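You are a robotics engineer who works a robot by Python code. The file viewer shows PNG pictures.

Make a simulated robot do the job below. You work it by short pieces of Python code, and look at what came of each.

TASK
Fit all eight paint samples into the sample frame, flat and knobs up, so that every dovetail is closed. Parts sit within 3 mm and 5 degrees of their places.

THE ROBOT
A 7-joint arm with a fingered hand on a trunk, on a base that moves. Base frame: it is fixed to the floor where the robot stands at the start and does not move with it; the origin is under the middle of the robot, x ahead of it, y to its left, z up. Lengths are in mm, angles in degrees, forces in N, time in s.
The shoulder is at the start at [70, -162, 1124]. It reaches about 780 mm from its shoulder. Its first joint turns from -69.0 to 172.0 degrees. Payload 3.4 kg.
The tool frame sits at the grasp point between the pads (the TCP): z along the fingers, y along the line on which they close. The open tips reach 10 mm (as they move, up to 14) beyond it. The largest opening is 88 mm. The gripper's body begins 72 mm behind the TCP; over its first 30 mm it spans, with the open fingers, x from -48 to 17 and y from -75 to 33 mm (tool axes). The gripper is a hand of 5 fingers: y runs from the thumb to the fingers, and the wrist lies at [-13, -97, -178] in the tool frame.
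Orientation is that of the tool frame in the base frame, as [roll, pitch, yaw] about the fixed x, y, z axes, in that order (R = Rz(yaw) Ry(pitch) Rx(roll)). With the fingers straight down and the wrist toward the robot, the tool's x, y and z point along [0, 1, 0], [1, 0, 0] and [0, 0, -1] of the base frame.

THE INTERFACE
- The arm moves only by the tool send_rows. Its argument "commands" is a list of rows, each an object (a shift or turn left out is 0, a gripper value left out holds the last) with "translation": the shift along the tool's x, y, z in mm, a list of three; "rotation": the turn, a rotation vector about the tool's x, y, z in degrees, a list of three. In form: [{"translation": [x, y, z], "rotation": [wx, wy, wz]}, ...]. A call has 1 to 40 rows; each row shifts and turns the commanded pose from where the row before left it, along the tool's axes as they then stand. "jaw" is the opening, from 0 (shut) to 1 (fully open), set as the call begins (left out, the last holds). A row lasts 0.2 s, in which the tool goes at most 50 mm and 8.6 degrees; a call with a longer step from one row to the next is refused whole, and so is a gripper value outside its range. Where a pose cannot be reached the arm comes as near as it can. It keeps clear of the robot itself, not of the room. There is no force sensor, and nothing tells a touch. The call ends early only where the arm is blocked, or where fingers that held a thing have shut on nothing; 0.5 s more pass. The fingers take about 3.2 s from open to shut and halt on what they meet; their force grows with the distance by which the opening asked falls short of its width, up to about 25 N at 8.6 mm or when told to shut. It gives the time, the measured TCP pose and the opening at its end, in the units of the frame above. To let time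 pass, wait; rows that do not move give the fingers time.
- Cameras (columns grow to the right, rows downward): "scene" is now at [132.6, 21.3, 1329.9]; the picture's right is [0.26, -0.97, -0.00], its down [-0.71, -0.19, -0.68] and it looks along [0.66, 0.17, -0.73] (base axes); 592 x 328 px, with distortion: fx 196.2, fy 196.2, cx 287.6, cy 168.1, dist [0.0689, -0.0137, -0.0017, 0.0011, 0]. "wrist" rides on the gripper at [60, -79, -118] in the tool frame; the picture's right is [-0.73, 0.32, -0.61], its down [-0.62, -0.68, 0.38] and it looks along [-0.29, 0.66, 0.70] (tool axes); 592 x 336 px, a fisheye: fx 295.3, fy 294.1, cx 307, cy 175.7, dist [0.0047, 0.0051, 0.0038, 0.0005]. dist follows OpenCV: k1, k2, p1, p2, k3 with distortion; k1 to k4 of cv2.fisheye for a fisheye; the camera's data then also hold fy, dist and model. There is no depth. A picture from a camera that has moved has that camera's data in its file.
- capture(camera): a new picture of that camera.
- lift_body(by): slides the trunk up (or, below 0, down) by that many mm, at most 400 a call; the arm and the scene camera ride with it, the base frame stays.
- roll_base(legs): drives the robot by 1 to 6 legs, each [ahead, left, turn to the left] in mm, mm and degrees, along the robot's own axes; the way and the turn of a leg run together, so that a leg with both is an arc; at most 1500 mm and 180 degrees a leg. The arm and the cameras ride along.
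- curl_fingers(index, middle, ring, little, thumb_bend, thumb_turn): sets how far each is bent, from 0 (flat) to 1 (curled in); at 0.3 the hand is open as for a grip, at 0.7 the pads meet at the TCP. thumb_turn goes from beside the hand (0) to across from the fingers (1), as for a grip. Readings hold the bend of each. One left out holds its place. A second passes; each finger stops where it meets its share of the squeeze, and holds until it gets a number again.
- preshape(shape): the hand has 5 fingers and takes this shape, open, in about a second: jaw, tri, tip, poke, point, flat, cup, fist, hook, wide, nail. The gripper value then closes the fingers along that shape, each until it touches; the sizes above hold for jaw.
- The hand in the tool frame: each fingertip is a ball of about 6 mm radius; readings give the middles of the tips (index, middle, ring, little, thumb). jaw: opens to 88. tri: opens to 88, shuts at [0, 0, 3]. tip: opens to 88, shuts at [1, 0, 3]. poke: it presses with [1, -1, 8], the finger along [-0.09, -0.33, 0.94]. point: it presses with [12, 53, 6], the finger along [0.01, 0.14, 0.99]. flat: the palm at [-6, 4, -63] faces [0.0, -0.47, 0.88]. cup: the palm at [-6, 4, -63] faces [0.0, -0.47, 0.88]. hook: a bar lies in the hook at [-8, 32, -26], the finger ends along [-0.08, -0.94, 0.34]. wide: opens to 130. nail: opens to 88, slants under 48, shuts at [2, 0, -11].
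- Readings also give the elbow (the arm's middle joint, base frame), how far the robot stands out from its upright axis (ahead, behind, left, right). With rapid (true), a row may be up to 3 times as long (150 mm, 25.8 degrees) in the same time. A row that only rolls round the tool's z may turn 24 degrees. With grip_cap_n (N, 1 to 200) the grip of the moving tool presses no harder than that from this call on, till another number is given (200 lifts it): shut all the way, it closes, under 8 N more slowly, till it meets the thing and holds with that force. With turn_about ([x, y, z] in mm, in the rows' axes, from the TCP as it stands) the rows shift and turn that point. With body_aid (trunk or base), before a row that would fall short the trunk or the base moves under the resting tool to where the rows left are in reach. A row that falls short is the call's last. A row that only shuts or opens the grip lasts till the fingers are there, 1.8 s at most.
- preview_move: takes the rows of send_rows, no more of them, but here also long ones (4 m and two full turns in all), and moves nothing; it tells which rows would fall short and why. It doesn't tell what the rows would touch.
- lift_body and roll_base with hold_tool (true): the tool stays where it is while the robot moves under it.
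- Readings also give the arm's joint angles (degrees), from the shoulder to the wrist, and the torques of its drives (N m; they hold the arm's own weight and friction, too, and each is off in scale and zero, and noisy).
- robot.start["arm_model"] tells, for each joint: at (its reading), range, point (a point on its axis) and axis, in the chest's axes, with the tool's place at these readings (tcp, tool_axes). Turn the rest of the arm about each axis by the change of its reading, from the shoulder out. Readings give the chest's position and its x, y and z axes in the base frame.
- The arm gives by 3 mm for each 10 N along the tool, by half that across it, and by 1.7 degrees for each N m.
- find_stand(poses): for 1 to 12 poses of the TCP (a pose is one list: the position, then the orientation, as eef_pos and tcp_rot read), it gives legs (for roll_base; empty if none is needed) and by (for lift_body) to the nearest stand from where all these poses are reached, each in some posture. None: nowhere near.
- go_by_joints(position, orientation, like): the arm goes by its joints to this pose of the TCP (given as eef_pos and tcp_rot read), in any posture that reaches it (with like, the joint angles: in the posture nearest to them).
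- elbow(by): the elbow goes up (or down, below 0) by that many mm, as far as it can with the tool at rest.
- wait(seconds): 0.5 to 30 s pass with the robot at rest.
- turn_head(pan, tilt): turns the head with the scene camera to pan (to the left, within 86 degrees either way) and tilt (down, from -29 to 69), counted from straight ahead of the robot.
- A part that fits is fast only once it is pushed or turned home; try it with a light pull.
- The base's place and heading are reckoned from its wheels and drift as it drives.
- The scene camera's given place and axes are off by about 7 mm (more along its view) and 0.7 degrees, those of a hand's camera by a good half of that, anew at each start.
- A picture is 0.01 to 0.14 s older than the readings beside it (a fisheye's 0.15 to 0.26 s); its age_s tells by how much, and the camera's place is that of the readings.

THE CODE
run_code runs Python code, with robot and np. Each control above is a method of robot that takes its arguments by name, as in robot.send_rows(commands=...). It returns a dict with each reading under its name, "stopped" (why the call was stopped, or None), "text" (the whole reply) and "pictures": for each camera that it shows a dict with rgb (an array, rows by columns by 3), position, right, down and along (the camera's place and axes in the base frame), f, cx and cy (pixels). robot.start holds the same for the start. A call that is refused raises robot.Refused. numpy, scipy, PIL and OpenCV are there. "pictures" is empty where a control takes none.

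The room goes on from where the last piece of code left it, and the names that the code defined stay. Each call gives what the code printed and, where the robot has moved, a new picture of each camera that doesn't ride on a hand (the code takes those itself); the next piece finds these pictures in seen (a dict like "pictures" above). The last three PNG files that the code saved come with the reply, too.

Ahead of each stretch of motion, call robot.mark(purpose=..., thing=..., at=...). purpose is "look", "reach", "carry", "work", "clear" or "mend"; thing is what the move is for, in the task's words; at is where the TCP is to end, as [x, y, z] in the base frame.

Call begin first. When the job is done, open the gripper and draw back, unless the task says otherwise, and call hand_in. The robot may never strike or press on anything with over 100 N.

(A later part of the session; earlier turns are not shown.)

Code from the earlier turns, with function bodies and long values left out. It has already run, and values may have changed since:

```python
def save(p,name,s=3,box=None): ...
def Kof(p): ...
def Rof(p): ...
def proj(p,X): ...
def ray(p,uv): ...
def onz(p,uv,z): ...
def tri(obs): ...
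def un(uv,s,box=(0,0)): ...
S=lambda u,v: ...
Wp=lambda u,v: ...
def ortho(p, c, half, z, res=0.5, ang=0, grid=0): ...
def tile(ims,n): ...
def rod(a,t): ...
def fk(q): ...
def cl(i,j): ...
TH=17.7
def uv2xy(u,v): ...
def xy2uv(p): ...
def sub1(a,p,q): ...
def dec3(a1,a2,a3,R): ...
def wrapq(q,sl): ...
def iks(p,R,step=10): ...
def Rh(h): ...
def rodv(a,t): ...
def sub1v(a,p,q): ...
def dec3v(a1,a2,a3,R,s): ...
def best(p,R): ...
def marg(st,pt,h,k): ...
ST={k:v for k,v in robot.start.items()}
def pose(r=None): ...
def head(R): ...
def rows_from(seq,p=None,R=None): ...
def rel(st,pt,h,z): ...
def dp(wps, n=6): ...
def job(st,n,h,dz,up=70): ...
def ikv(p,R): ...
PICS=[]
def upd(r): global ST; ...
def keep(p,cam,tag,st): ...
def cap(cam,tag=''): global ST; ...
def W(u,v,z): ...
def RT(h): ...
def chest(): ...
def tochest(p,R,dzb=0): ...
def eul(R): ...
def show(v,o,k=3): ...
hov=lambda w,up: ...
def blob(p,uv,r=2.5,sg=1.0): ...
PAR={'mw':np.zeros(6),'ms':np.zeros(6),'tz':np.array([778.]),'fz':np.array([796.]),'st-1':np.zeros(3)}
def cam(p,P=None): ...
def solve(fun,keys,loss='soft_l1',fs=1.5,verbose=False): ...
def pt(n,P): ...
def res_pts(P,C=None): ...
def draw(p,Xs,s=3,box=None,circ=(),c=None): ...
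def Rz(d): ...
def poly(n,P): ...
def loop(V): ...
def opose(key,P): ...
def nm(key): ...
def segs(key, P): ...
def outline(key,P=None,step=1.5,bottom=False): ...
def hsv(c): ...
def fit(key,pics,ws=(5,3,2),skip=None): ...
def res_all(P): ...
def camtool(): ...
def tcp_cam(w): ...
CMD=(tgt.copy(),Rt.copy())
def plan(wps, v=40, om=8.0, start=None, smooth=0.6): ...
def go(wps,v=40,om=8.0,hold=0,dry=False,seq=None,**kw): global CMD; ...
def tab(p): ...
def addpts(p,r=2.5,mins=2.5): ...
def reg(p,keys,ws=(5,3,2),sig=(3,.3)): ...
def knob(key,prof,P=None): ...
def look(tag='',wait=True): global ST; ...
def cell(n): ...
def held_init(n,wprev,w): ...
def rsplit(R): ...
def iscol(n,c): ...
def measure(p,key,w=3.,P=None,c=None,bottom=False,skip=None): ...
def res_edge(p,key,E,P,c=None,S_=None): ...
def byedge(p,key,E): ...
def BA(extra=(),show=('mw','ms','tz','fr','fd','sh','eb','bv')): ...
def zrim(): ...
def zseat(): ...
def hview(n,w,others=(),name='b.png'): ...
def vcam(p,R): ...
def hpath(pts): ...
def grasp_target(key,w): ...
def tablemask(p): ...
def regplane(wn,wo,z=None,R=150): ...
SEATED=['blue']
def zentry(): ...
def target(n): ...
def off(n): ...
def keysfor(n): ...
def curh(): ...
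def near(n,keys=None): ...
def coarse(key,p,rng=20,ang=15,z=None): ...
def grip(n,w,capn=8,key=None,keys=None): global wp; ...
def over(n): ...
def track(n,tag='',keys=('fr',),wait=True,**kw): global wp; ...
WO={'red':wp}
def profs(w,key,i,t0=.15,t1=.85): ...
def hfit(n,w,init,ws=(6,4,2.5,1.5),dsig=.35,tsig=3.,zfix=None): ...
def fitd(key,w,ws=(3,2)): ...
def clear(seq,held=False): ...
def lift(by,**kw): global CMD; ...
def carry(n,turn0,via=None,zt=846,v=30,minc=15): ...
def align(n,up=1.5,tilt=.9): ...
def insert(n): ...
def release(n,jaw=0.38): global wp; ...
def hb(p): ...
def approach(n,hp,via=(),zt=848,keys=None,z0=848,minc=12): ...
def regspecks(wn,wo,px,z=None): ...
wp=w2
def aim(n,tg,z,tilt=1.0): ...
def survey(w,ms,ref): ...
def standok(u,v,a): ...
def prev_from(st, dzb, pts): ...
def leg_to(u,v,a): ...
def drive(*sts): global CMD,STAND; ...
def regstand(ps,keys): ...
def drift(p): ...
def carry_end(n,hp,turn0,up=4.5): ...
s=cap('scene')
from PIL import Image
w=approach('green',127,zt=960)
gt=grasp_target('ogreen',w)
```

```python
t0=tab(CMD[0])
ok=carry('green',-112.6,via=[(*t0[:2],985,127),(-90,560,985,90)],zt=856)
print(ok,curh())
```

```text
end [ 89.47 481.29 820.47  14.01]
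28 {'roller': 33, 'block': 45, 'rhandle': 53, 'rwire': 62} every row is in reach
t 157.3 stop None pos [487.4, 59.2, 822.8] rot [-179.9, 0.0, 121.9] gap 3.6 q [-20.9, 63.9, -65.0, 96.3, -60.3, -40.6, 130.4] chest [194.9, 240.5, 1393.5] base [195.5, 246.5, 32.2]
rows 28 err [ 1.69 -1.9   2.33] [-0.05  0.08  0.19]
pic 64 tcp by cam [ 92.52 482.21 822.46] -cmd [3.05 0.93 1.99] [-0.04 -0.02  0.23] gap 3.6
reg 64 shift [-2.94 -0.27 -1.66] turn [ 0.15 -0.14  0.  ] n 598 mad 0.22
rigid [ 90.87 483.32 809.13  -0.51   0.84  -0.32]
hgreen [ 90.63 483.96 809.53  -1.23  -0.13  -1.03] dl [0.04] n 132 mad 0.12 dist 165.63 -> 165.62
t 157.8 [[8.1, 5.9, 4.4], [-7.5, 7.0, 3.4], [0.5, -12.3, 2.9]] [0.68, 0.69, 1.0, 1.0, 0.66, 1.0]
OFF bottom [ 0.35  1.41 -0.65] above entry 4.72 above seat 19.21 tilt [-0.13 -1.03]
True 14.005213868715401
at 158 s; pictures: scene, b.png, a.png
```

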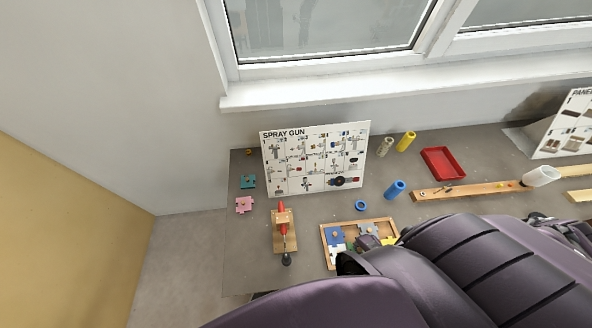

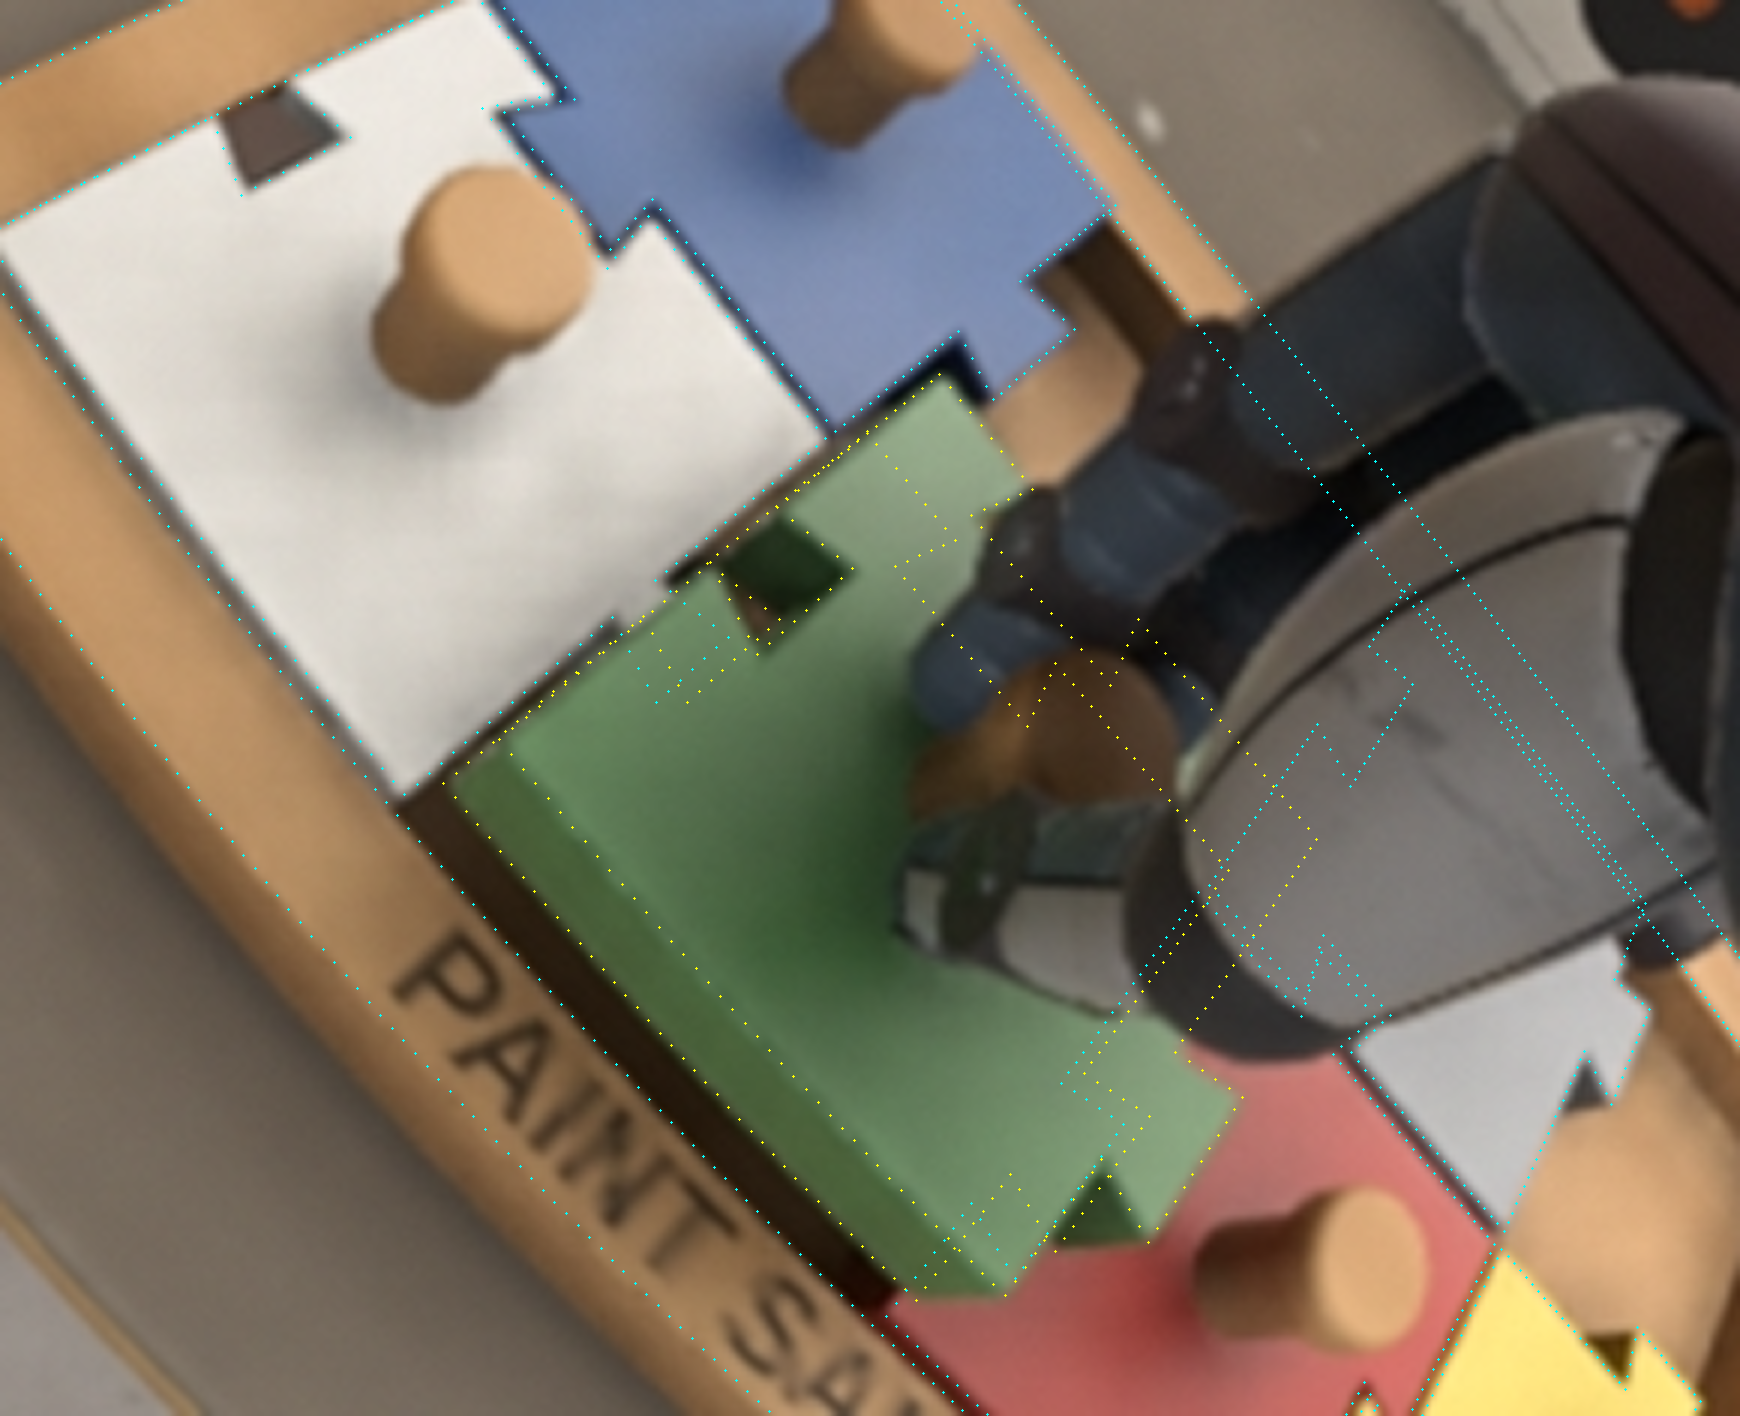

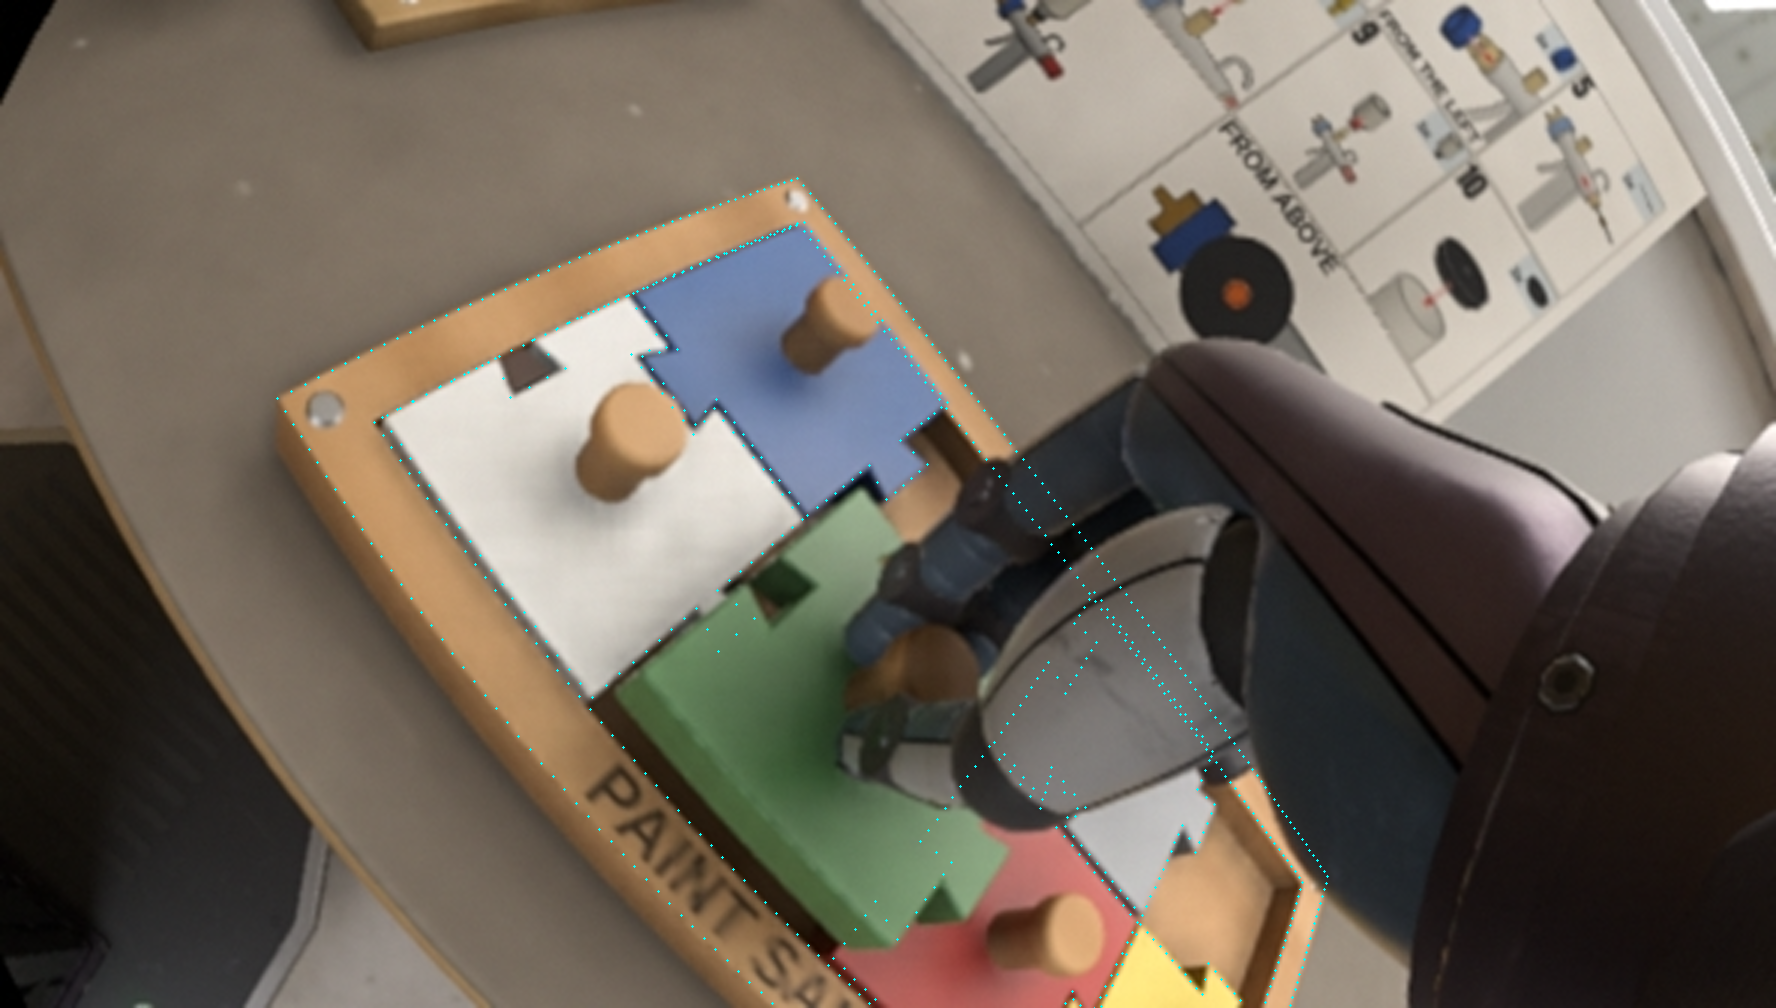

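```python
pp=WO['blue']
Image.fromarray(pp['rgb']).resize((1776,1008),Image.BICUBIC).save('a.png')
```

```text
Traceback (most recent call last):
  File "code79", line 1, in <module>
    pp=WO['blue']
       ~~^^^^^^^^
KeyError: 'blue'
at 158 s; pictures: none, as the robot has not moved
```

```python
print([(p['id'],p.get('tag')) for p in PICS[:30]])
ims=[]
for i in (14,21):
    p=PICS[i]
    ims.append(ortho(cam(p),W(30,500,788),70,788,.2,TH))
Image.fromarray(np.hstack(ims).astype(np.uint8)).save('a.png')
```

```text
[(0, 'start'), (1, 'start'), (2, 'S2'), (3, 'S2'), (4, 'over blue'), (5, 'over blue'), (6, 'near blue'), (7, 'near blue'), (8, 'near blue again'), (9, 'near blue 2'), (10, ''), (11, 'at blue'), (12, 'blue gripped'), (13, 'blue over place'), (14, 'blue aligned'), (15, 'blue creep'), (16, 'blue creep'), (17, 'blue half in'), (18, ''), (19, ''), (20, 'blue down'), (21, 'blue released'), (22, 'near white'), (23, ''), (24, 'white gripped'), (25, 'white over place'), (26, 'white aligned'), (27, 'white entering'), (28, 'white down'), (29, 'white released')]
at 158 s; pictures: a.png
```

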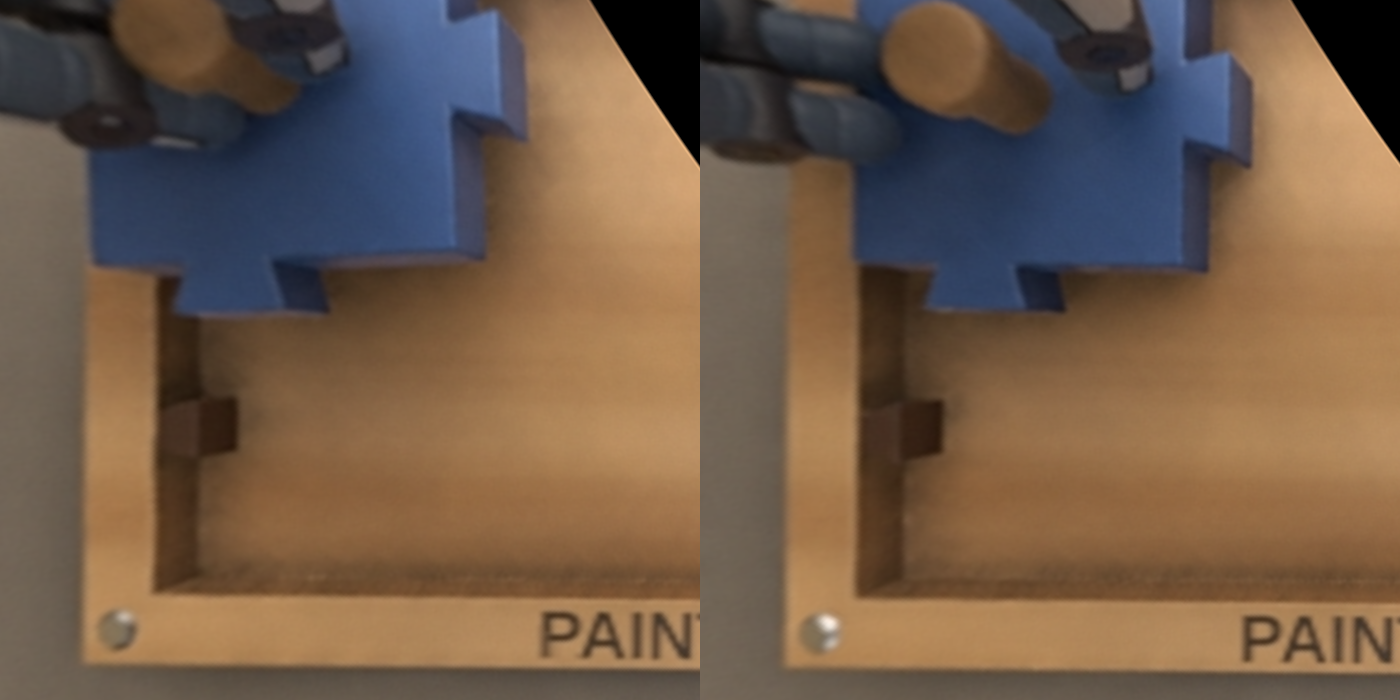

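```python
print(target('green'),cell('green'))
e=align('green',2.3)
```

```text
[ 90.54 482.52  -0.59] [ 90.61 482.75  -0.49]
t 159.3 stop None pos [488.4, 60.0, 818.8] rot [179.8, -0.8, 122.6] gap 2.8 q [-20.9, 63.3, -64.9, 94.8, -62.6, -39.5, 132.4] chest [194.8, 240.4, 1393.5] base [195.5, 246.5, 32.2]
rows 2 err [ 4.07 -0.56  0.74] [-0.13  0.08  0.25]
pic 65 tcp by cam [ 90.57 482.45 819.03] -cmd [1.01 2.63 0.97] [-0.08 -0.14  0.16] gap 3.3
reg 65 shift [-1.59 -0.08 -1.43] turn [ 0.18 -0.12 -0.02] n 582 mad 0.24
rigid [ 89.83 484.45 806.37  -0.67  -0.02  -0.2 ]
hgreen [ 90.07 483.88 805.98   2.27  -0.03   1.92] dl [-0.21] n 123 mad 0.15 dist 165.62 -> 165.65
t 159.8 [[8.1, 5.9, 4.4], [-7.5, 6.9, 4.4], [0.5, -12.3, 2.9]] [0.68, 0.68, 1.0, 1.0, 0.66, 1.0]
OFF bottom [-0.96  1.35  2.85] above entry 1.17 above seat 15.66 tilt [-0.03  1.92]
at 160 s; pictures: scene, b.png
```

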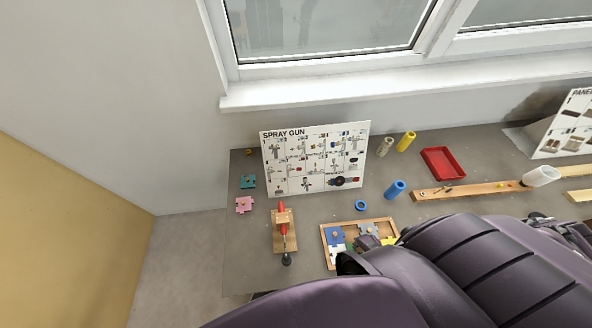

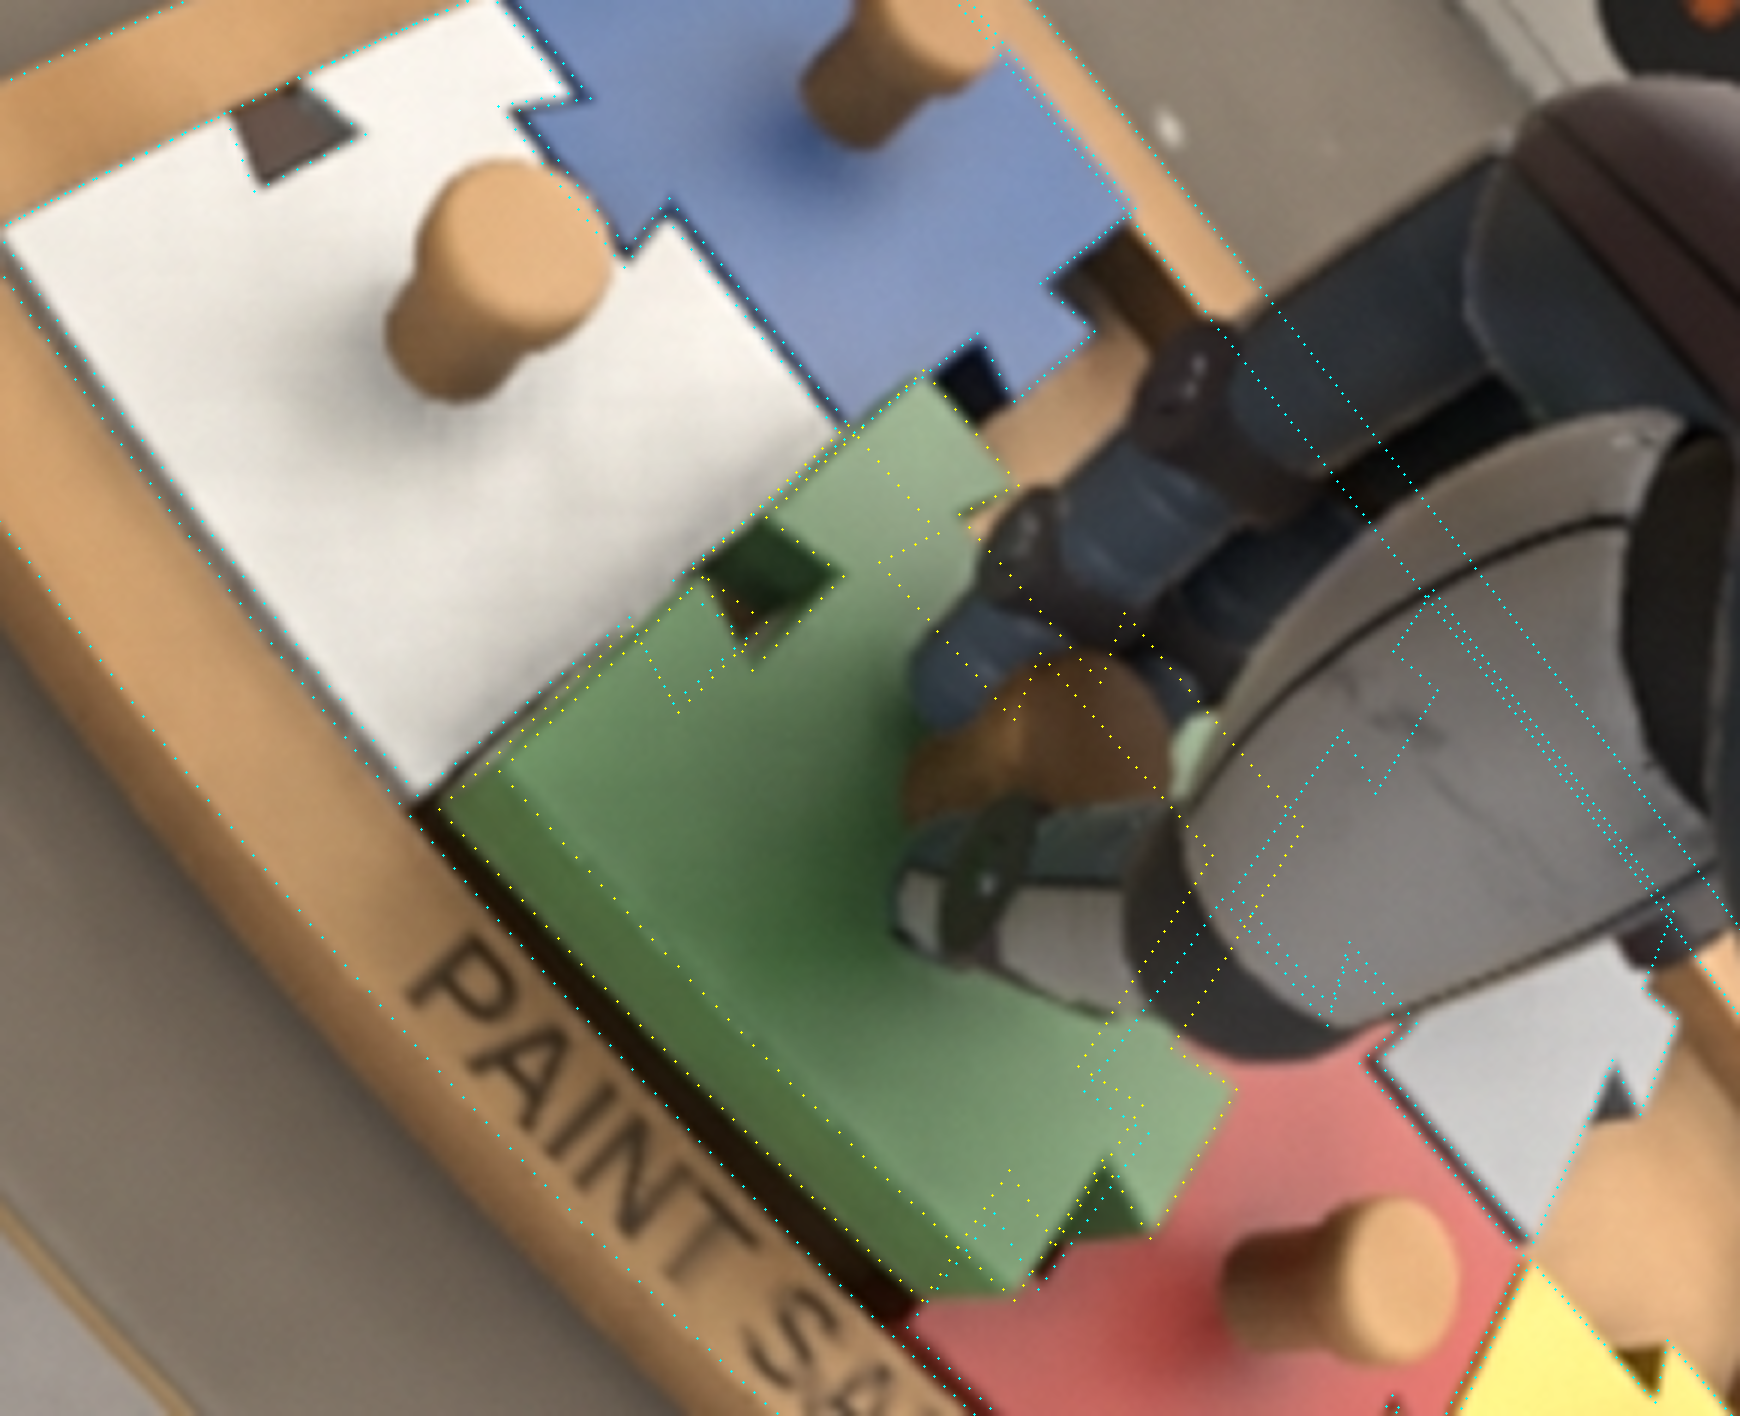

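```python
track('green','green settle',keysfor('green')); off('green')
print(ST['text'][:1500])
```

```text
pic 66 tcp by cam [ 90.56 482.49 819.04] -cmd [1.   2.68 0.98] [-0.07 -0.13  0.17] gap 3.6
reg 66 shift [-1.52  0.   -1.41] turn [ 0.18 -0.1  -0.  ] n 581 mad 0.26
rigid [ 90.06 483.99 806.     2.29  -0.03   1.94]
hgreen [ 89.16 484.15 805.91   1.02  -2.5    0.47] dl [0.08] n 107 mad 0.08 dist 165.65 -> 165.63
t 160.3 [[8.1, 5.9, 4.4], [-7.5, 6.9, 4.4], [0.5, -12.3, 2.9]] [0.68, 0.68, 1.0, 1.0, 0.66, 1.0]
OFF bottom [-1.5  1.   1.6] above entry 1.09 above seat 15.59 tilt [-2.5   0.47]
taken
at 160 s; pictures: scene
```

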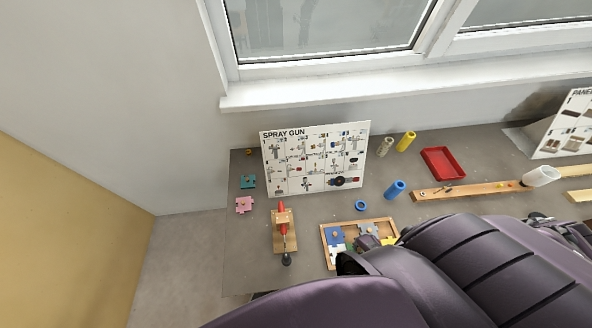

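```python
a=PICS[65]['rgb'].astype(float); b=PICS[66]['rgb'].astype(float); c=PICS[64]['rgb'].astype(float)
box=(190,150,350,330)
def cr(x,s=5): return np.array(Image.fromarray(np.clip(x,0,255).astype(np.uint8)).crop(box).resize(((box[2]-box[0])*s,(box[3]-box[1])*s),Image.BICUBIC))
Image.fromarray(np.hstack([cr((a+b)/2),cr(128+4*(a-b))])).save('a.png')
hview('green',wp,keysfor('green')[1:])
```

```text
at 160 s; pictures: a.png, b.png
```

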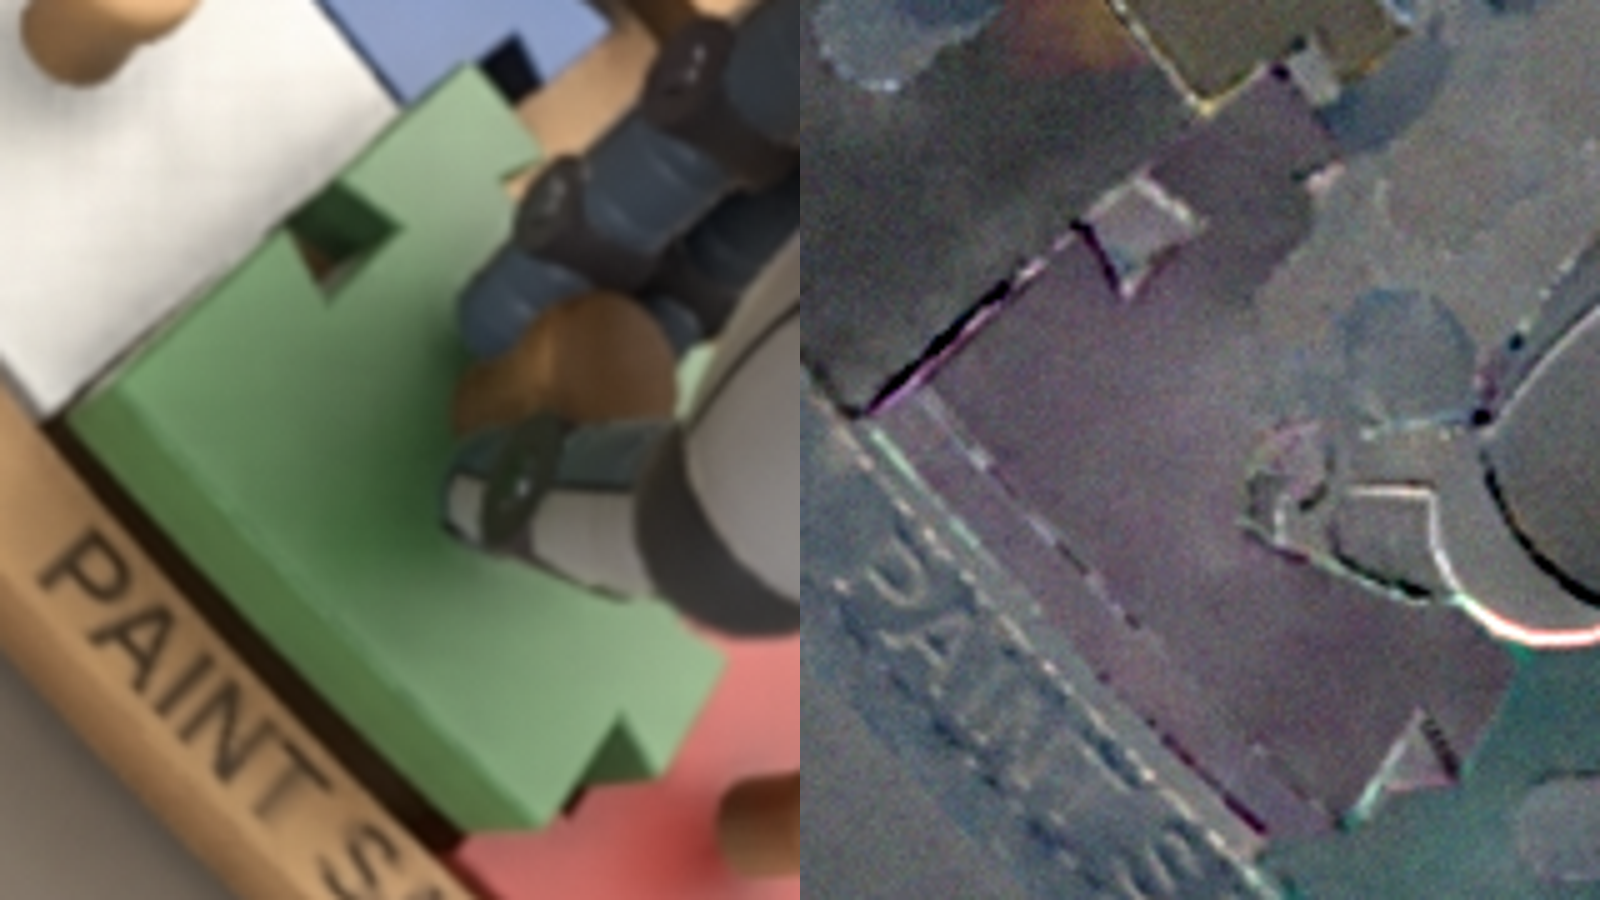

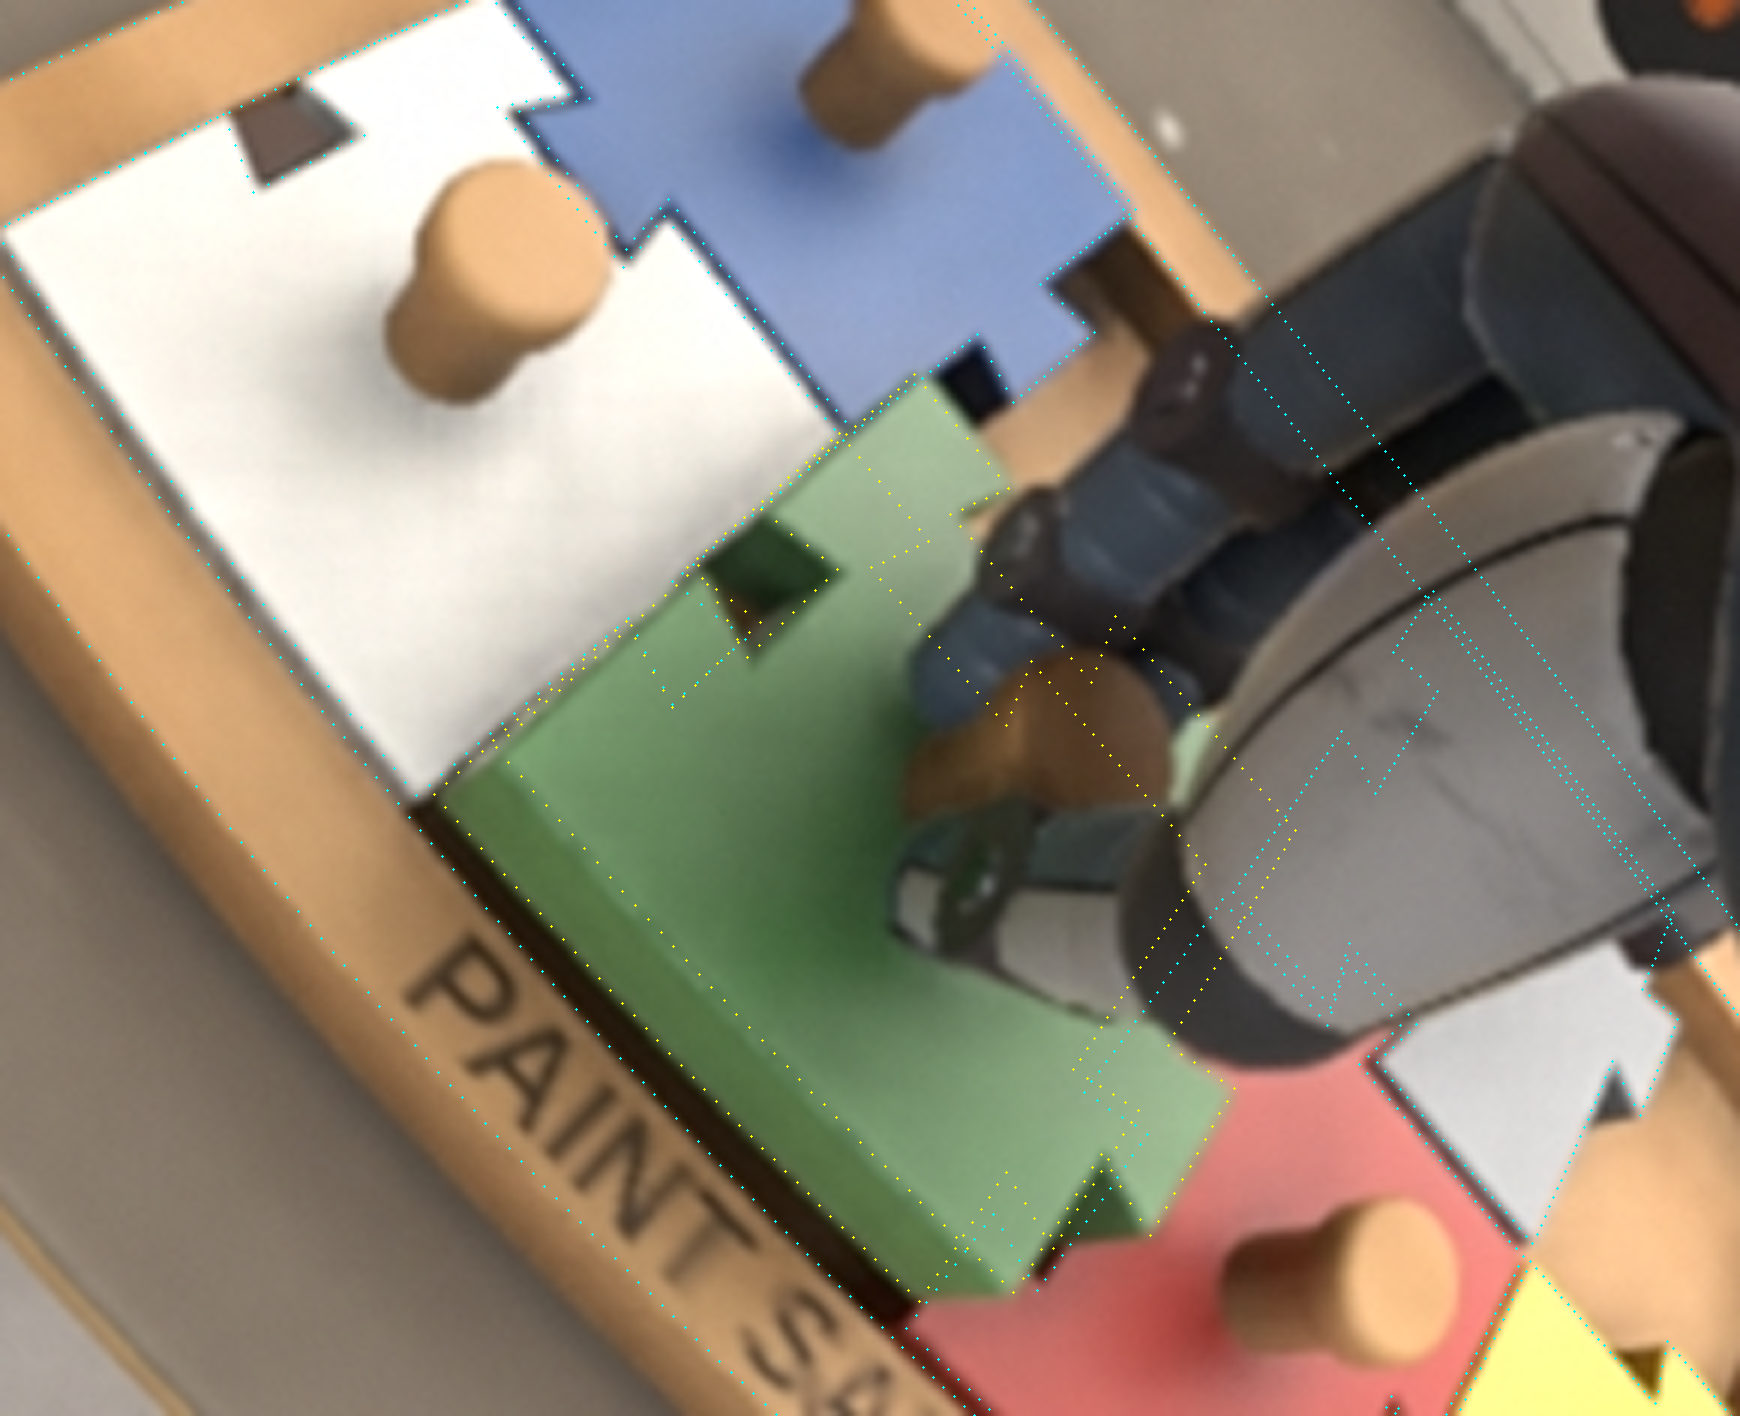

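```python
w=wp; E=measure(w,'hgreen',2.5,c=cam(w),bottom=True)
print(E.shape,E[:3])
```

```text
(131, 9) [[  0.     0.03 214.12 227.07  -0.76   0.66   0.15   0.     0.3 ]
 [  0.     0.05 215.89 229.13  -0.75   0.66   0.17   0.     0.34]
 [  0.     0.07 218.03 230.88  -0.75   0.66   0.15   0.     0.29]]
at 160 s; pictures: none, as the robot has not moved
```

```python
from PIL import ImageDraw
def eview(n,w,E,box=(190,150,350,330),s=7):
    im=Image.fromarray(w['rgb']).crop(box).resize(((box[2]-box[0])*s,(box[3]-box[1])*s),Image.BICUBIC); d=ImageDraw.Draw(im)
    r=res_edge(w,'h'+n,E,PAR,cam(w))*.3/E[:,8]
    for e,x in zip(E,r):
        p=(e[2:4]+.5-box[:2])*s; q=p+e[4:6]*x*s*5
        d.line([tuple(p),tuple(q)],fill=(255,0,0)); d.ellipse([p[0]-1.5,p[1]-1.5,p[0]+1.5,p[1]+1.5],fill=(255,255,0))
    return np.array(im)
ims=[]
for init in([89.83,484.45,806.37,-.67,0,-.2],[90.07,483.88,805.98,2.27,-.03,1.92],[89.16,484.15,805.91,1.02,-2.5,.47]):
    E=hfit('green',w,init,(4,2.5,1.5,1.5),dsig=.4); ims.append(eview('green',w,E))
Image.fromarray(ims[-1]).save('a.png')
E=hfit('green',PICS[65],[90.07,483.88,805.98,2.27,-.03,1.92],(2.5,1.5,1.5),dsig=.4); Image.fromarray(eview('green',PICS[65],E)).save('b.png')
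```

```text
hgreen [ 88.6  484.24 805.93  -0.35  -3.28  -2.15] dl [0.3] n 115 mad 0.10 dist 165.57 -> 165.54
hgreen [ 88.66 484.24 805.9   -0.23  -3.22  -1.92] dl [0.28] n 114 mad 0.10 dist 165.61 -> 165.58
hgreen [ 90.04 483.99 805.99   1.85  -0.33   2.22] dl [-0.15] n 128 mad 0.13 dist 165.62 -> 165.66
hgreen [ 90.21 483.87 805.97   2.45   0.52   2.25] dl [-0.2] n 124 mad 0.10 dist 165.65 -> 165.68
at 160 s; pictures: a.png, b.png
```

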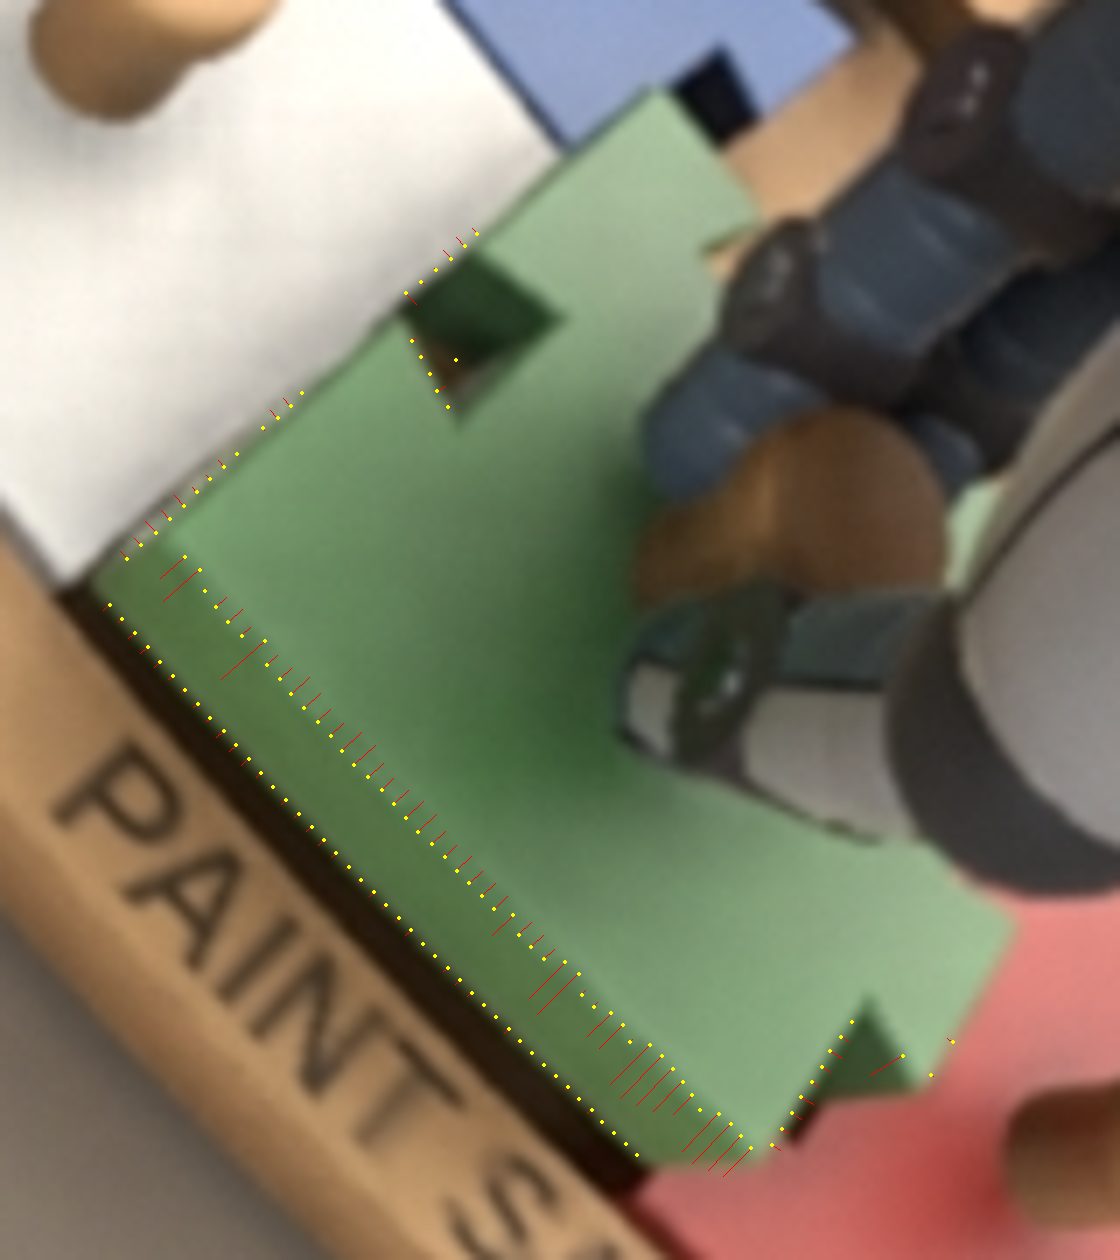

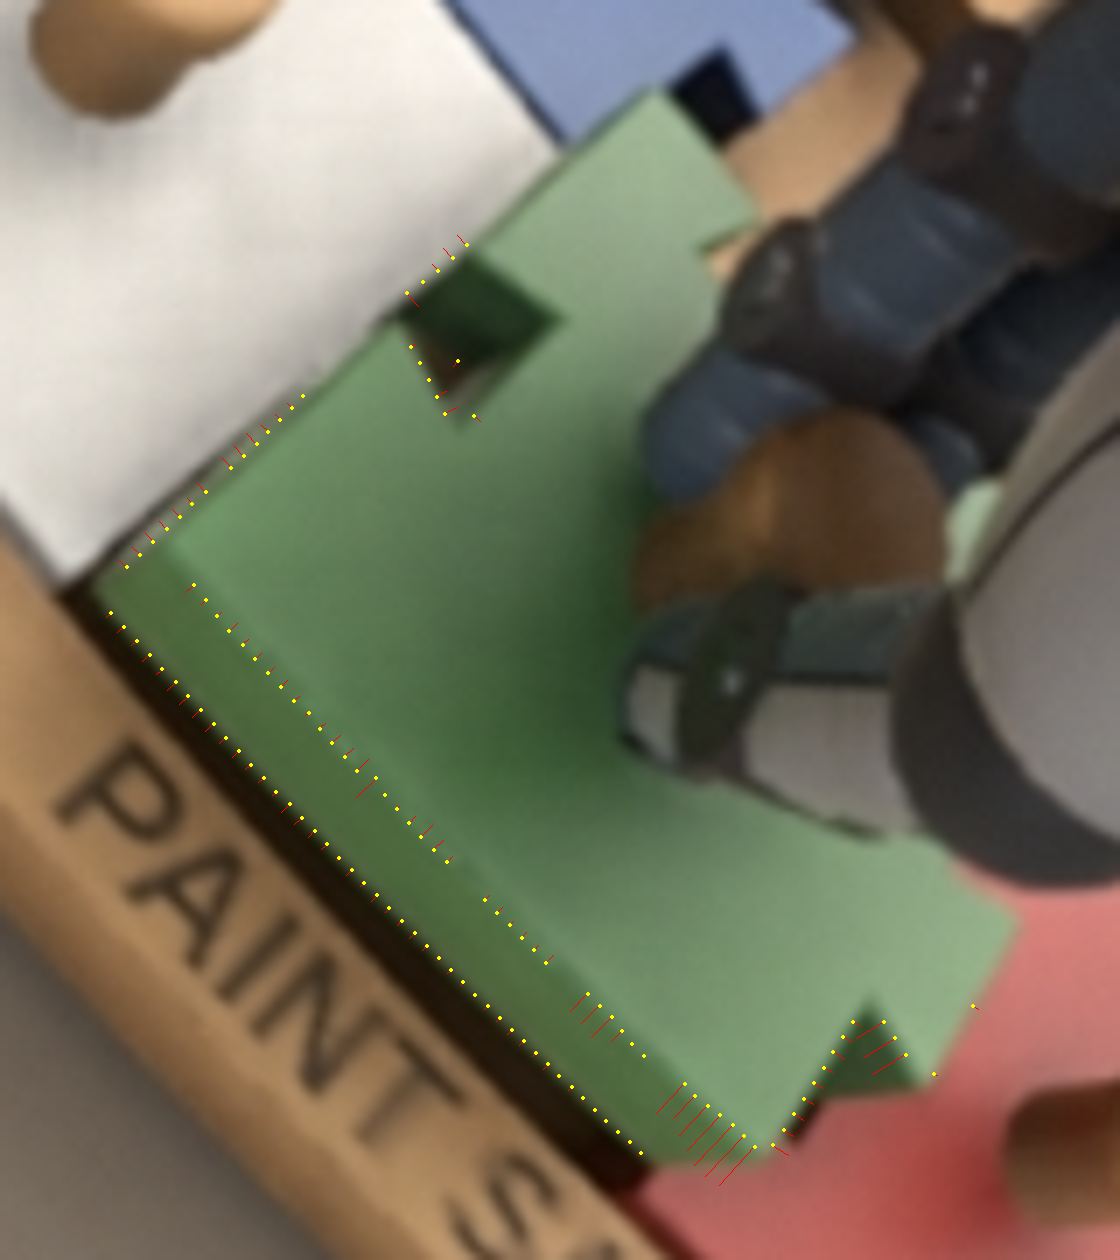

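```python
def iscol(n,c):
    h,s,v=hsv(c).T; hd=lambda a:np.abs((h-a+180)%360-180)
    return dict(r=(hd(28)<9)&(s>.28)&(v>.35),blue=(hd(222)<18)&(s>.22)&(v>.2),red=(hd(0)<11)&(s>.3)&(v>.2),green=(hd(105)<28)&(s>.13)&(v>.15),yellow=(hd(50)<10)&(s>.38)&(v>.3),
      pink=(hd(346)<16)&(s>.15)&(v>.3),teal=(hd(178)<20)&(s>.2)&(v>.12),white=(s<.18)&(v>.52),grey=(s<.14)&(v>.2))[n]
for i,init in((64,[90.63,483.96,809.53,-1.23,-.13,-1.03]),(65,[89.83,484.45,806.37,-.67,0,-.2]),(65,[90.07,483.88,805.98,2.27,-.03,1.92]),(66,[89.83,484.45,806.37,-.67,0,-.2]),(66,[90.07,483.88,805.98,2.27,-.03,1.92]),(66,[89.16,484.15,805.91,1.02,-2.5,.47])):
    E=hfit('green',PICS[i],init,(4,2.5,1.5,1.5),dsig=.4); off('green')
Image.fromarray(eview('green',PICS[66],E)).save('a.png')
```

```text
hgreen [ 90.8  483.9  809.52  -1.41   0.05  -1.1 ] dl [-0.07] n 163 mad 0.14 dist 165.62 -> 165.63
OFF bottom [ 0.54  1.4  -0.83] above entry 4.71 above seat 19.21 tilt [ 0.05 -1.1 ]
hgreen [ 89.47 483.99 806.01   1.51  -0.47   0.4 ] dl [0.01] n 155 mad 0.18 dist 165.62 -> 165.57
OFF bottom [-1.17  1.35  2.09] above entry 1.20 above seat 15.69 tilt [-0.47  0.4 ]
hgreen [ 90.1  483.88 805.94   2.35  -0.01   1.84] dl [-0.23] n 160 mad 0.16 dist 165.65 -> 165.69
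OFF bottom [-0.9   1.36  2.94] above entry 1.13 above seat 15.63 tilt [-0.01  1.84]
hgreen [ 89.92 483.99 806.05   1.75  -0.53   1.8 ] dl [-0.15] n 163 mad 0.18 dist 165.57 -> 165.58
OFF bottom [-1.07  1.33  2.34] above entry 1.24 above seat 15.73 tilt [-0.53  1.8 ]
hgreen [ 89.94 484.   806.02   1.75  -0.53   1.82] dl [-0.15] n 159 mad 0.17 dist 165.61 -> 165.61
OFF bottom [-1.06  1.34  2.34] above entry 1.21 above seat 15.70 tilt [-0.53  1.82]
hgreen [ 89.94 484.   806.01   1.75  -0.53   1.81] dl [-0.14] n 159 mad 0.17 dist 165.62 -> 165.63
OFF bottom [-1.05  1.35  2.33] above entry 1.20 above seat 15.69 tilt [-0.53  1.81]
at 160 s; pictures: a.png
```

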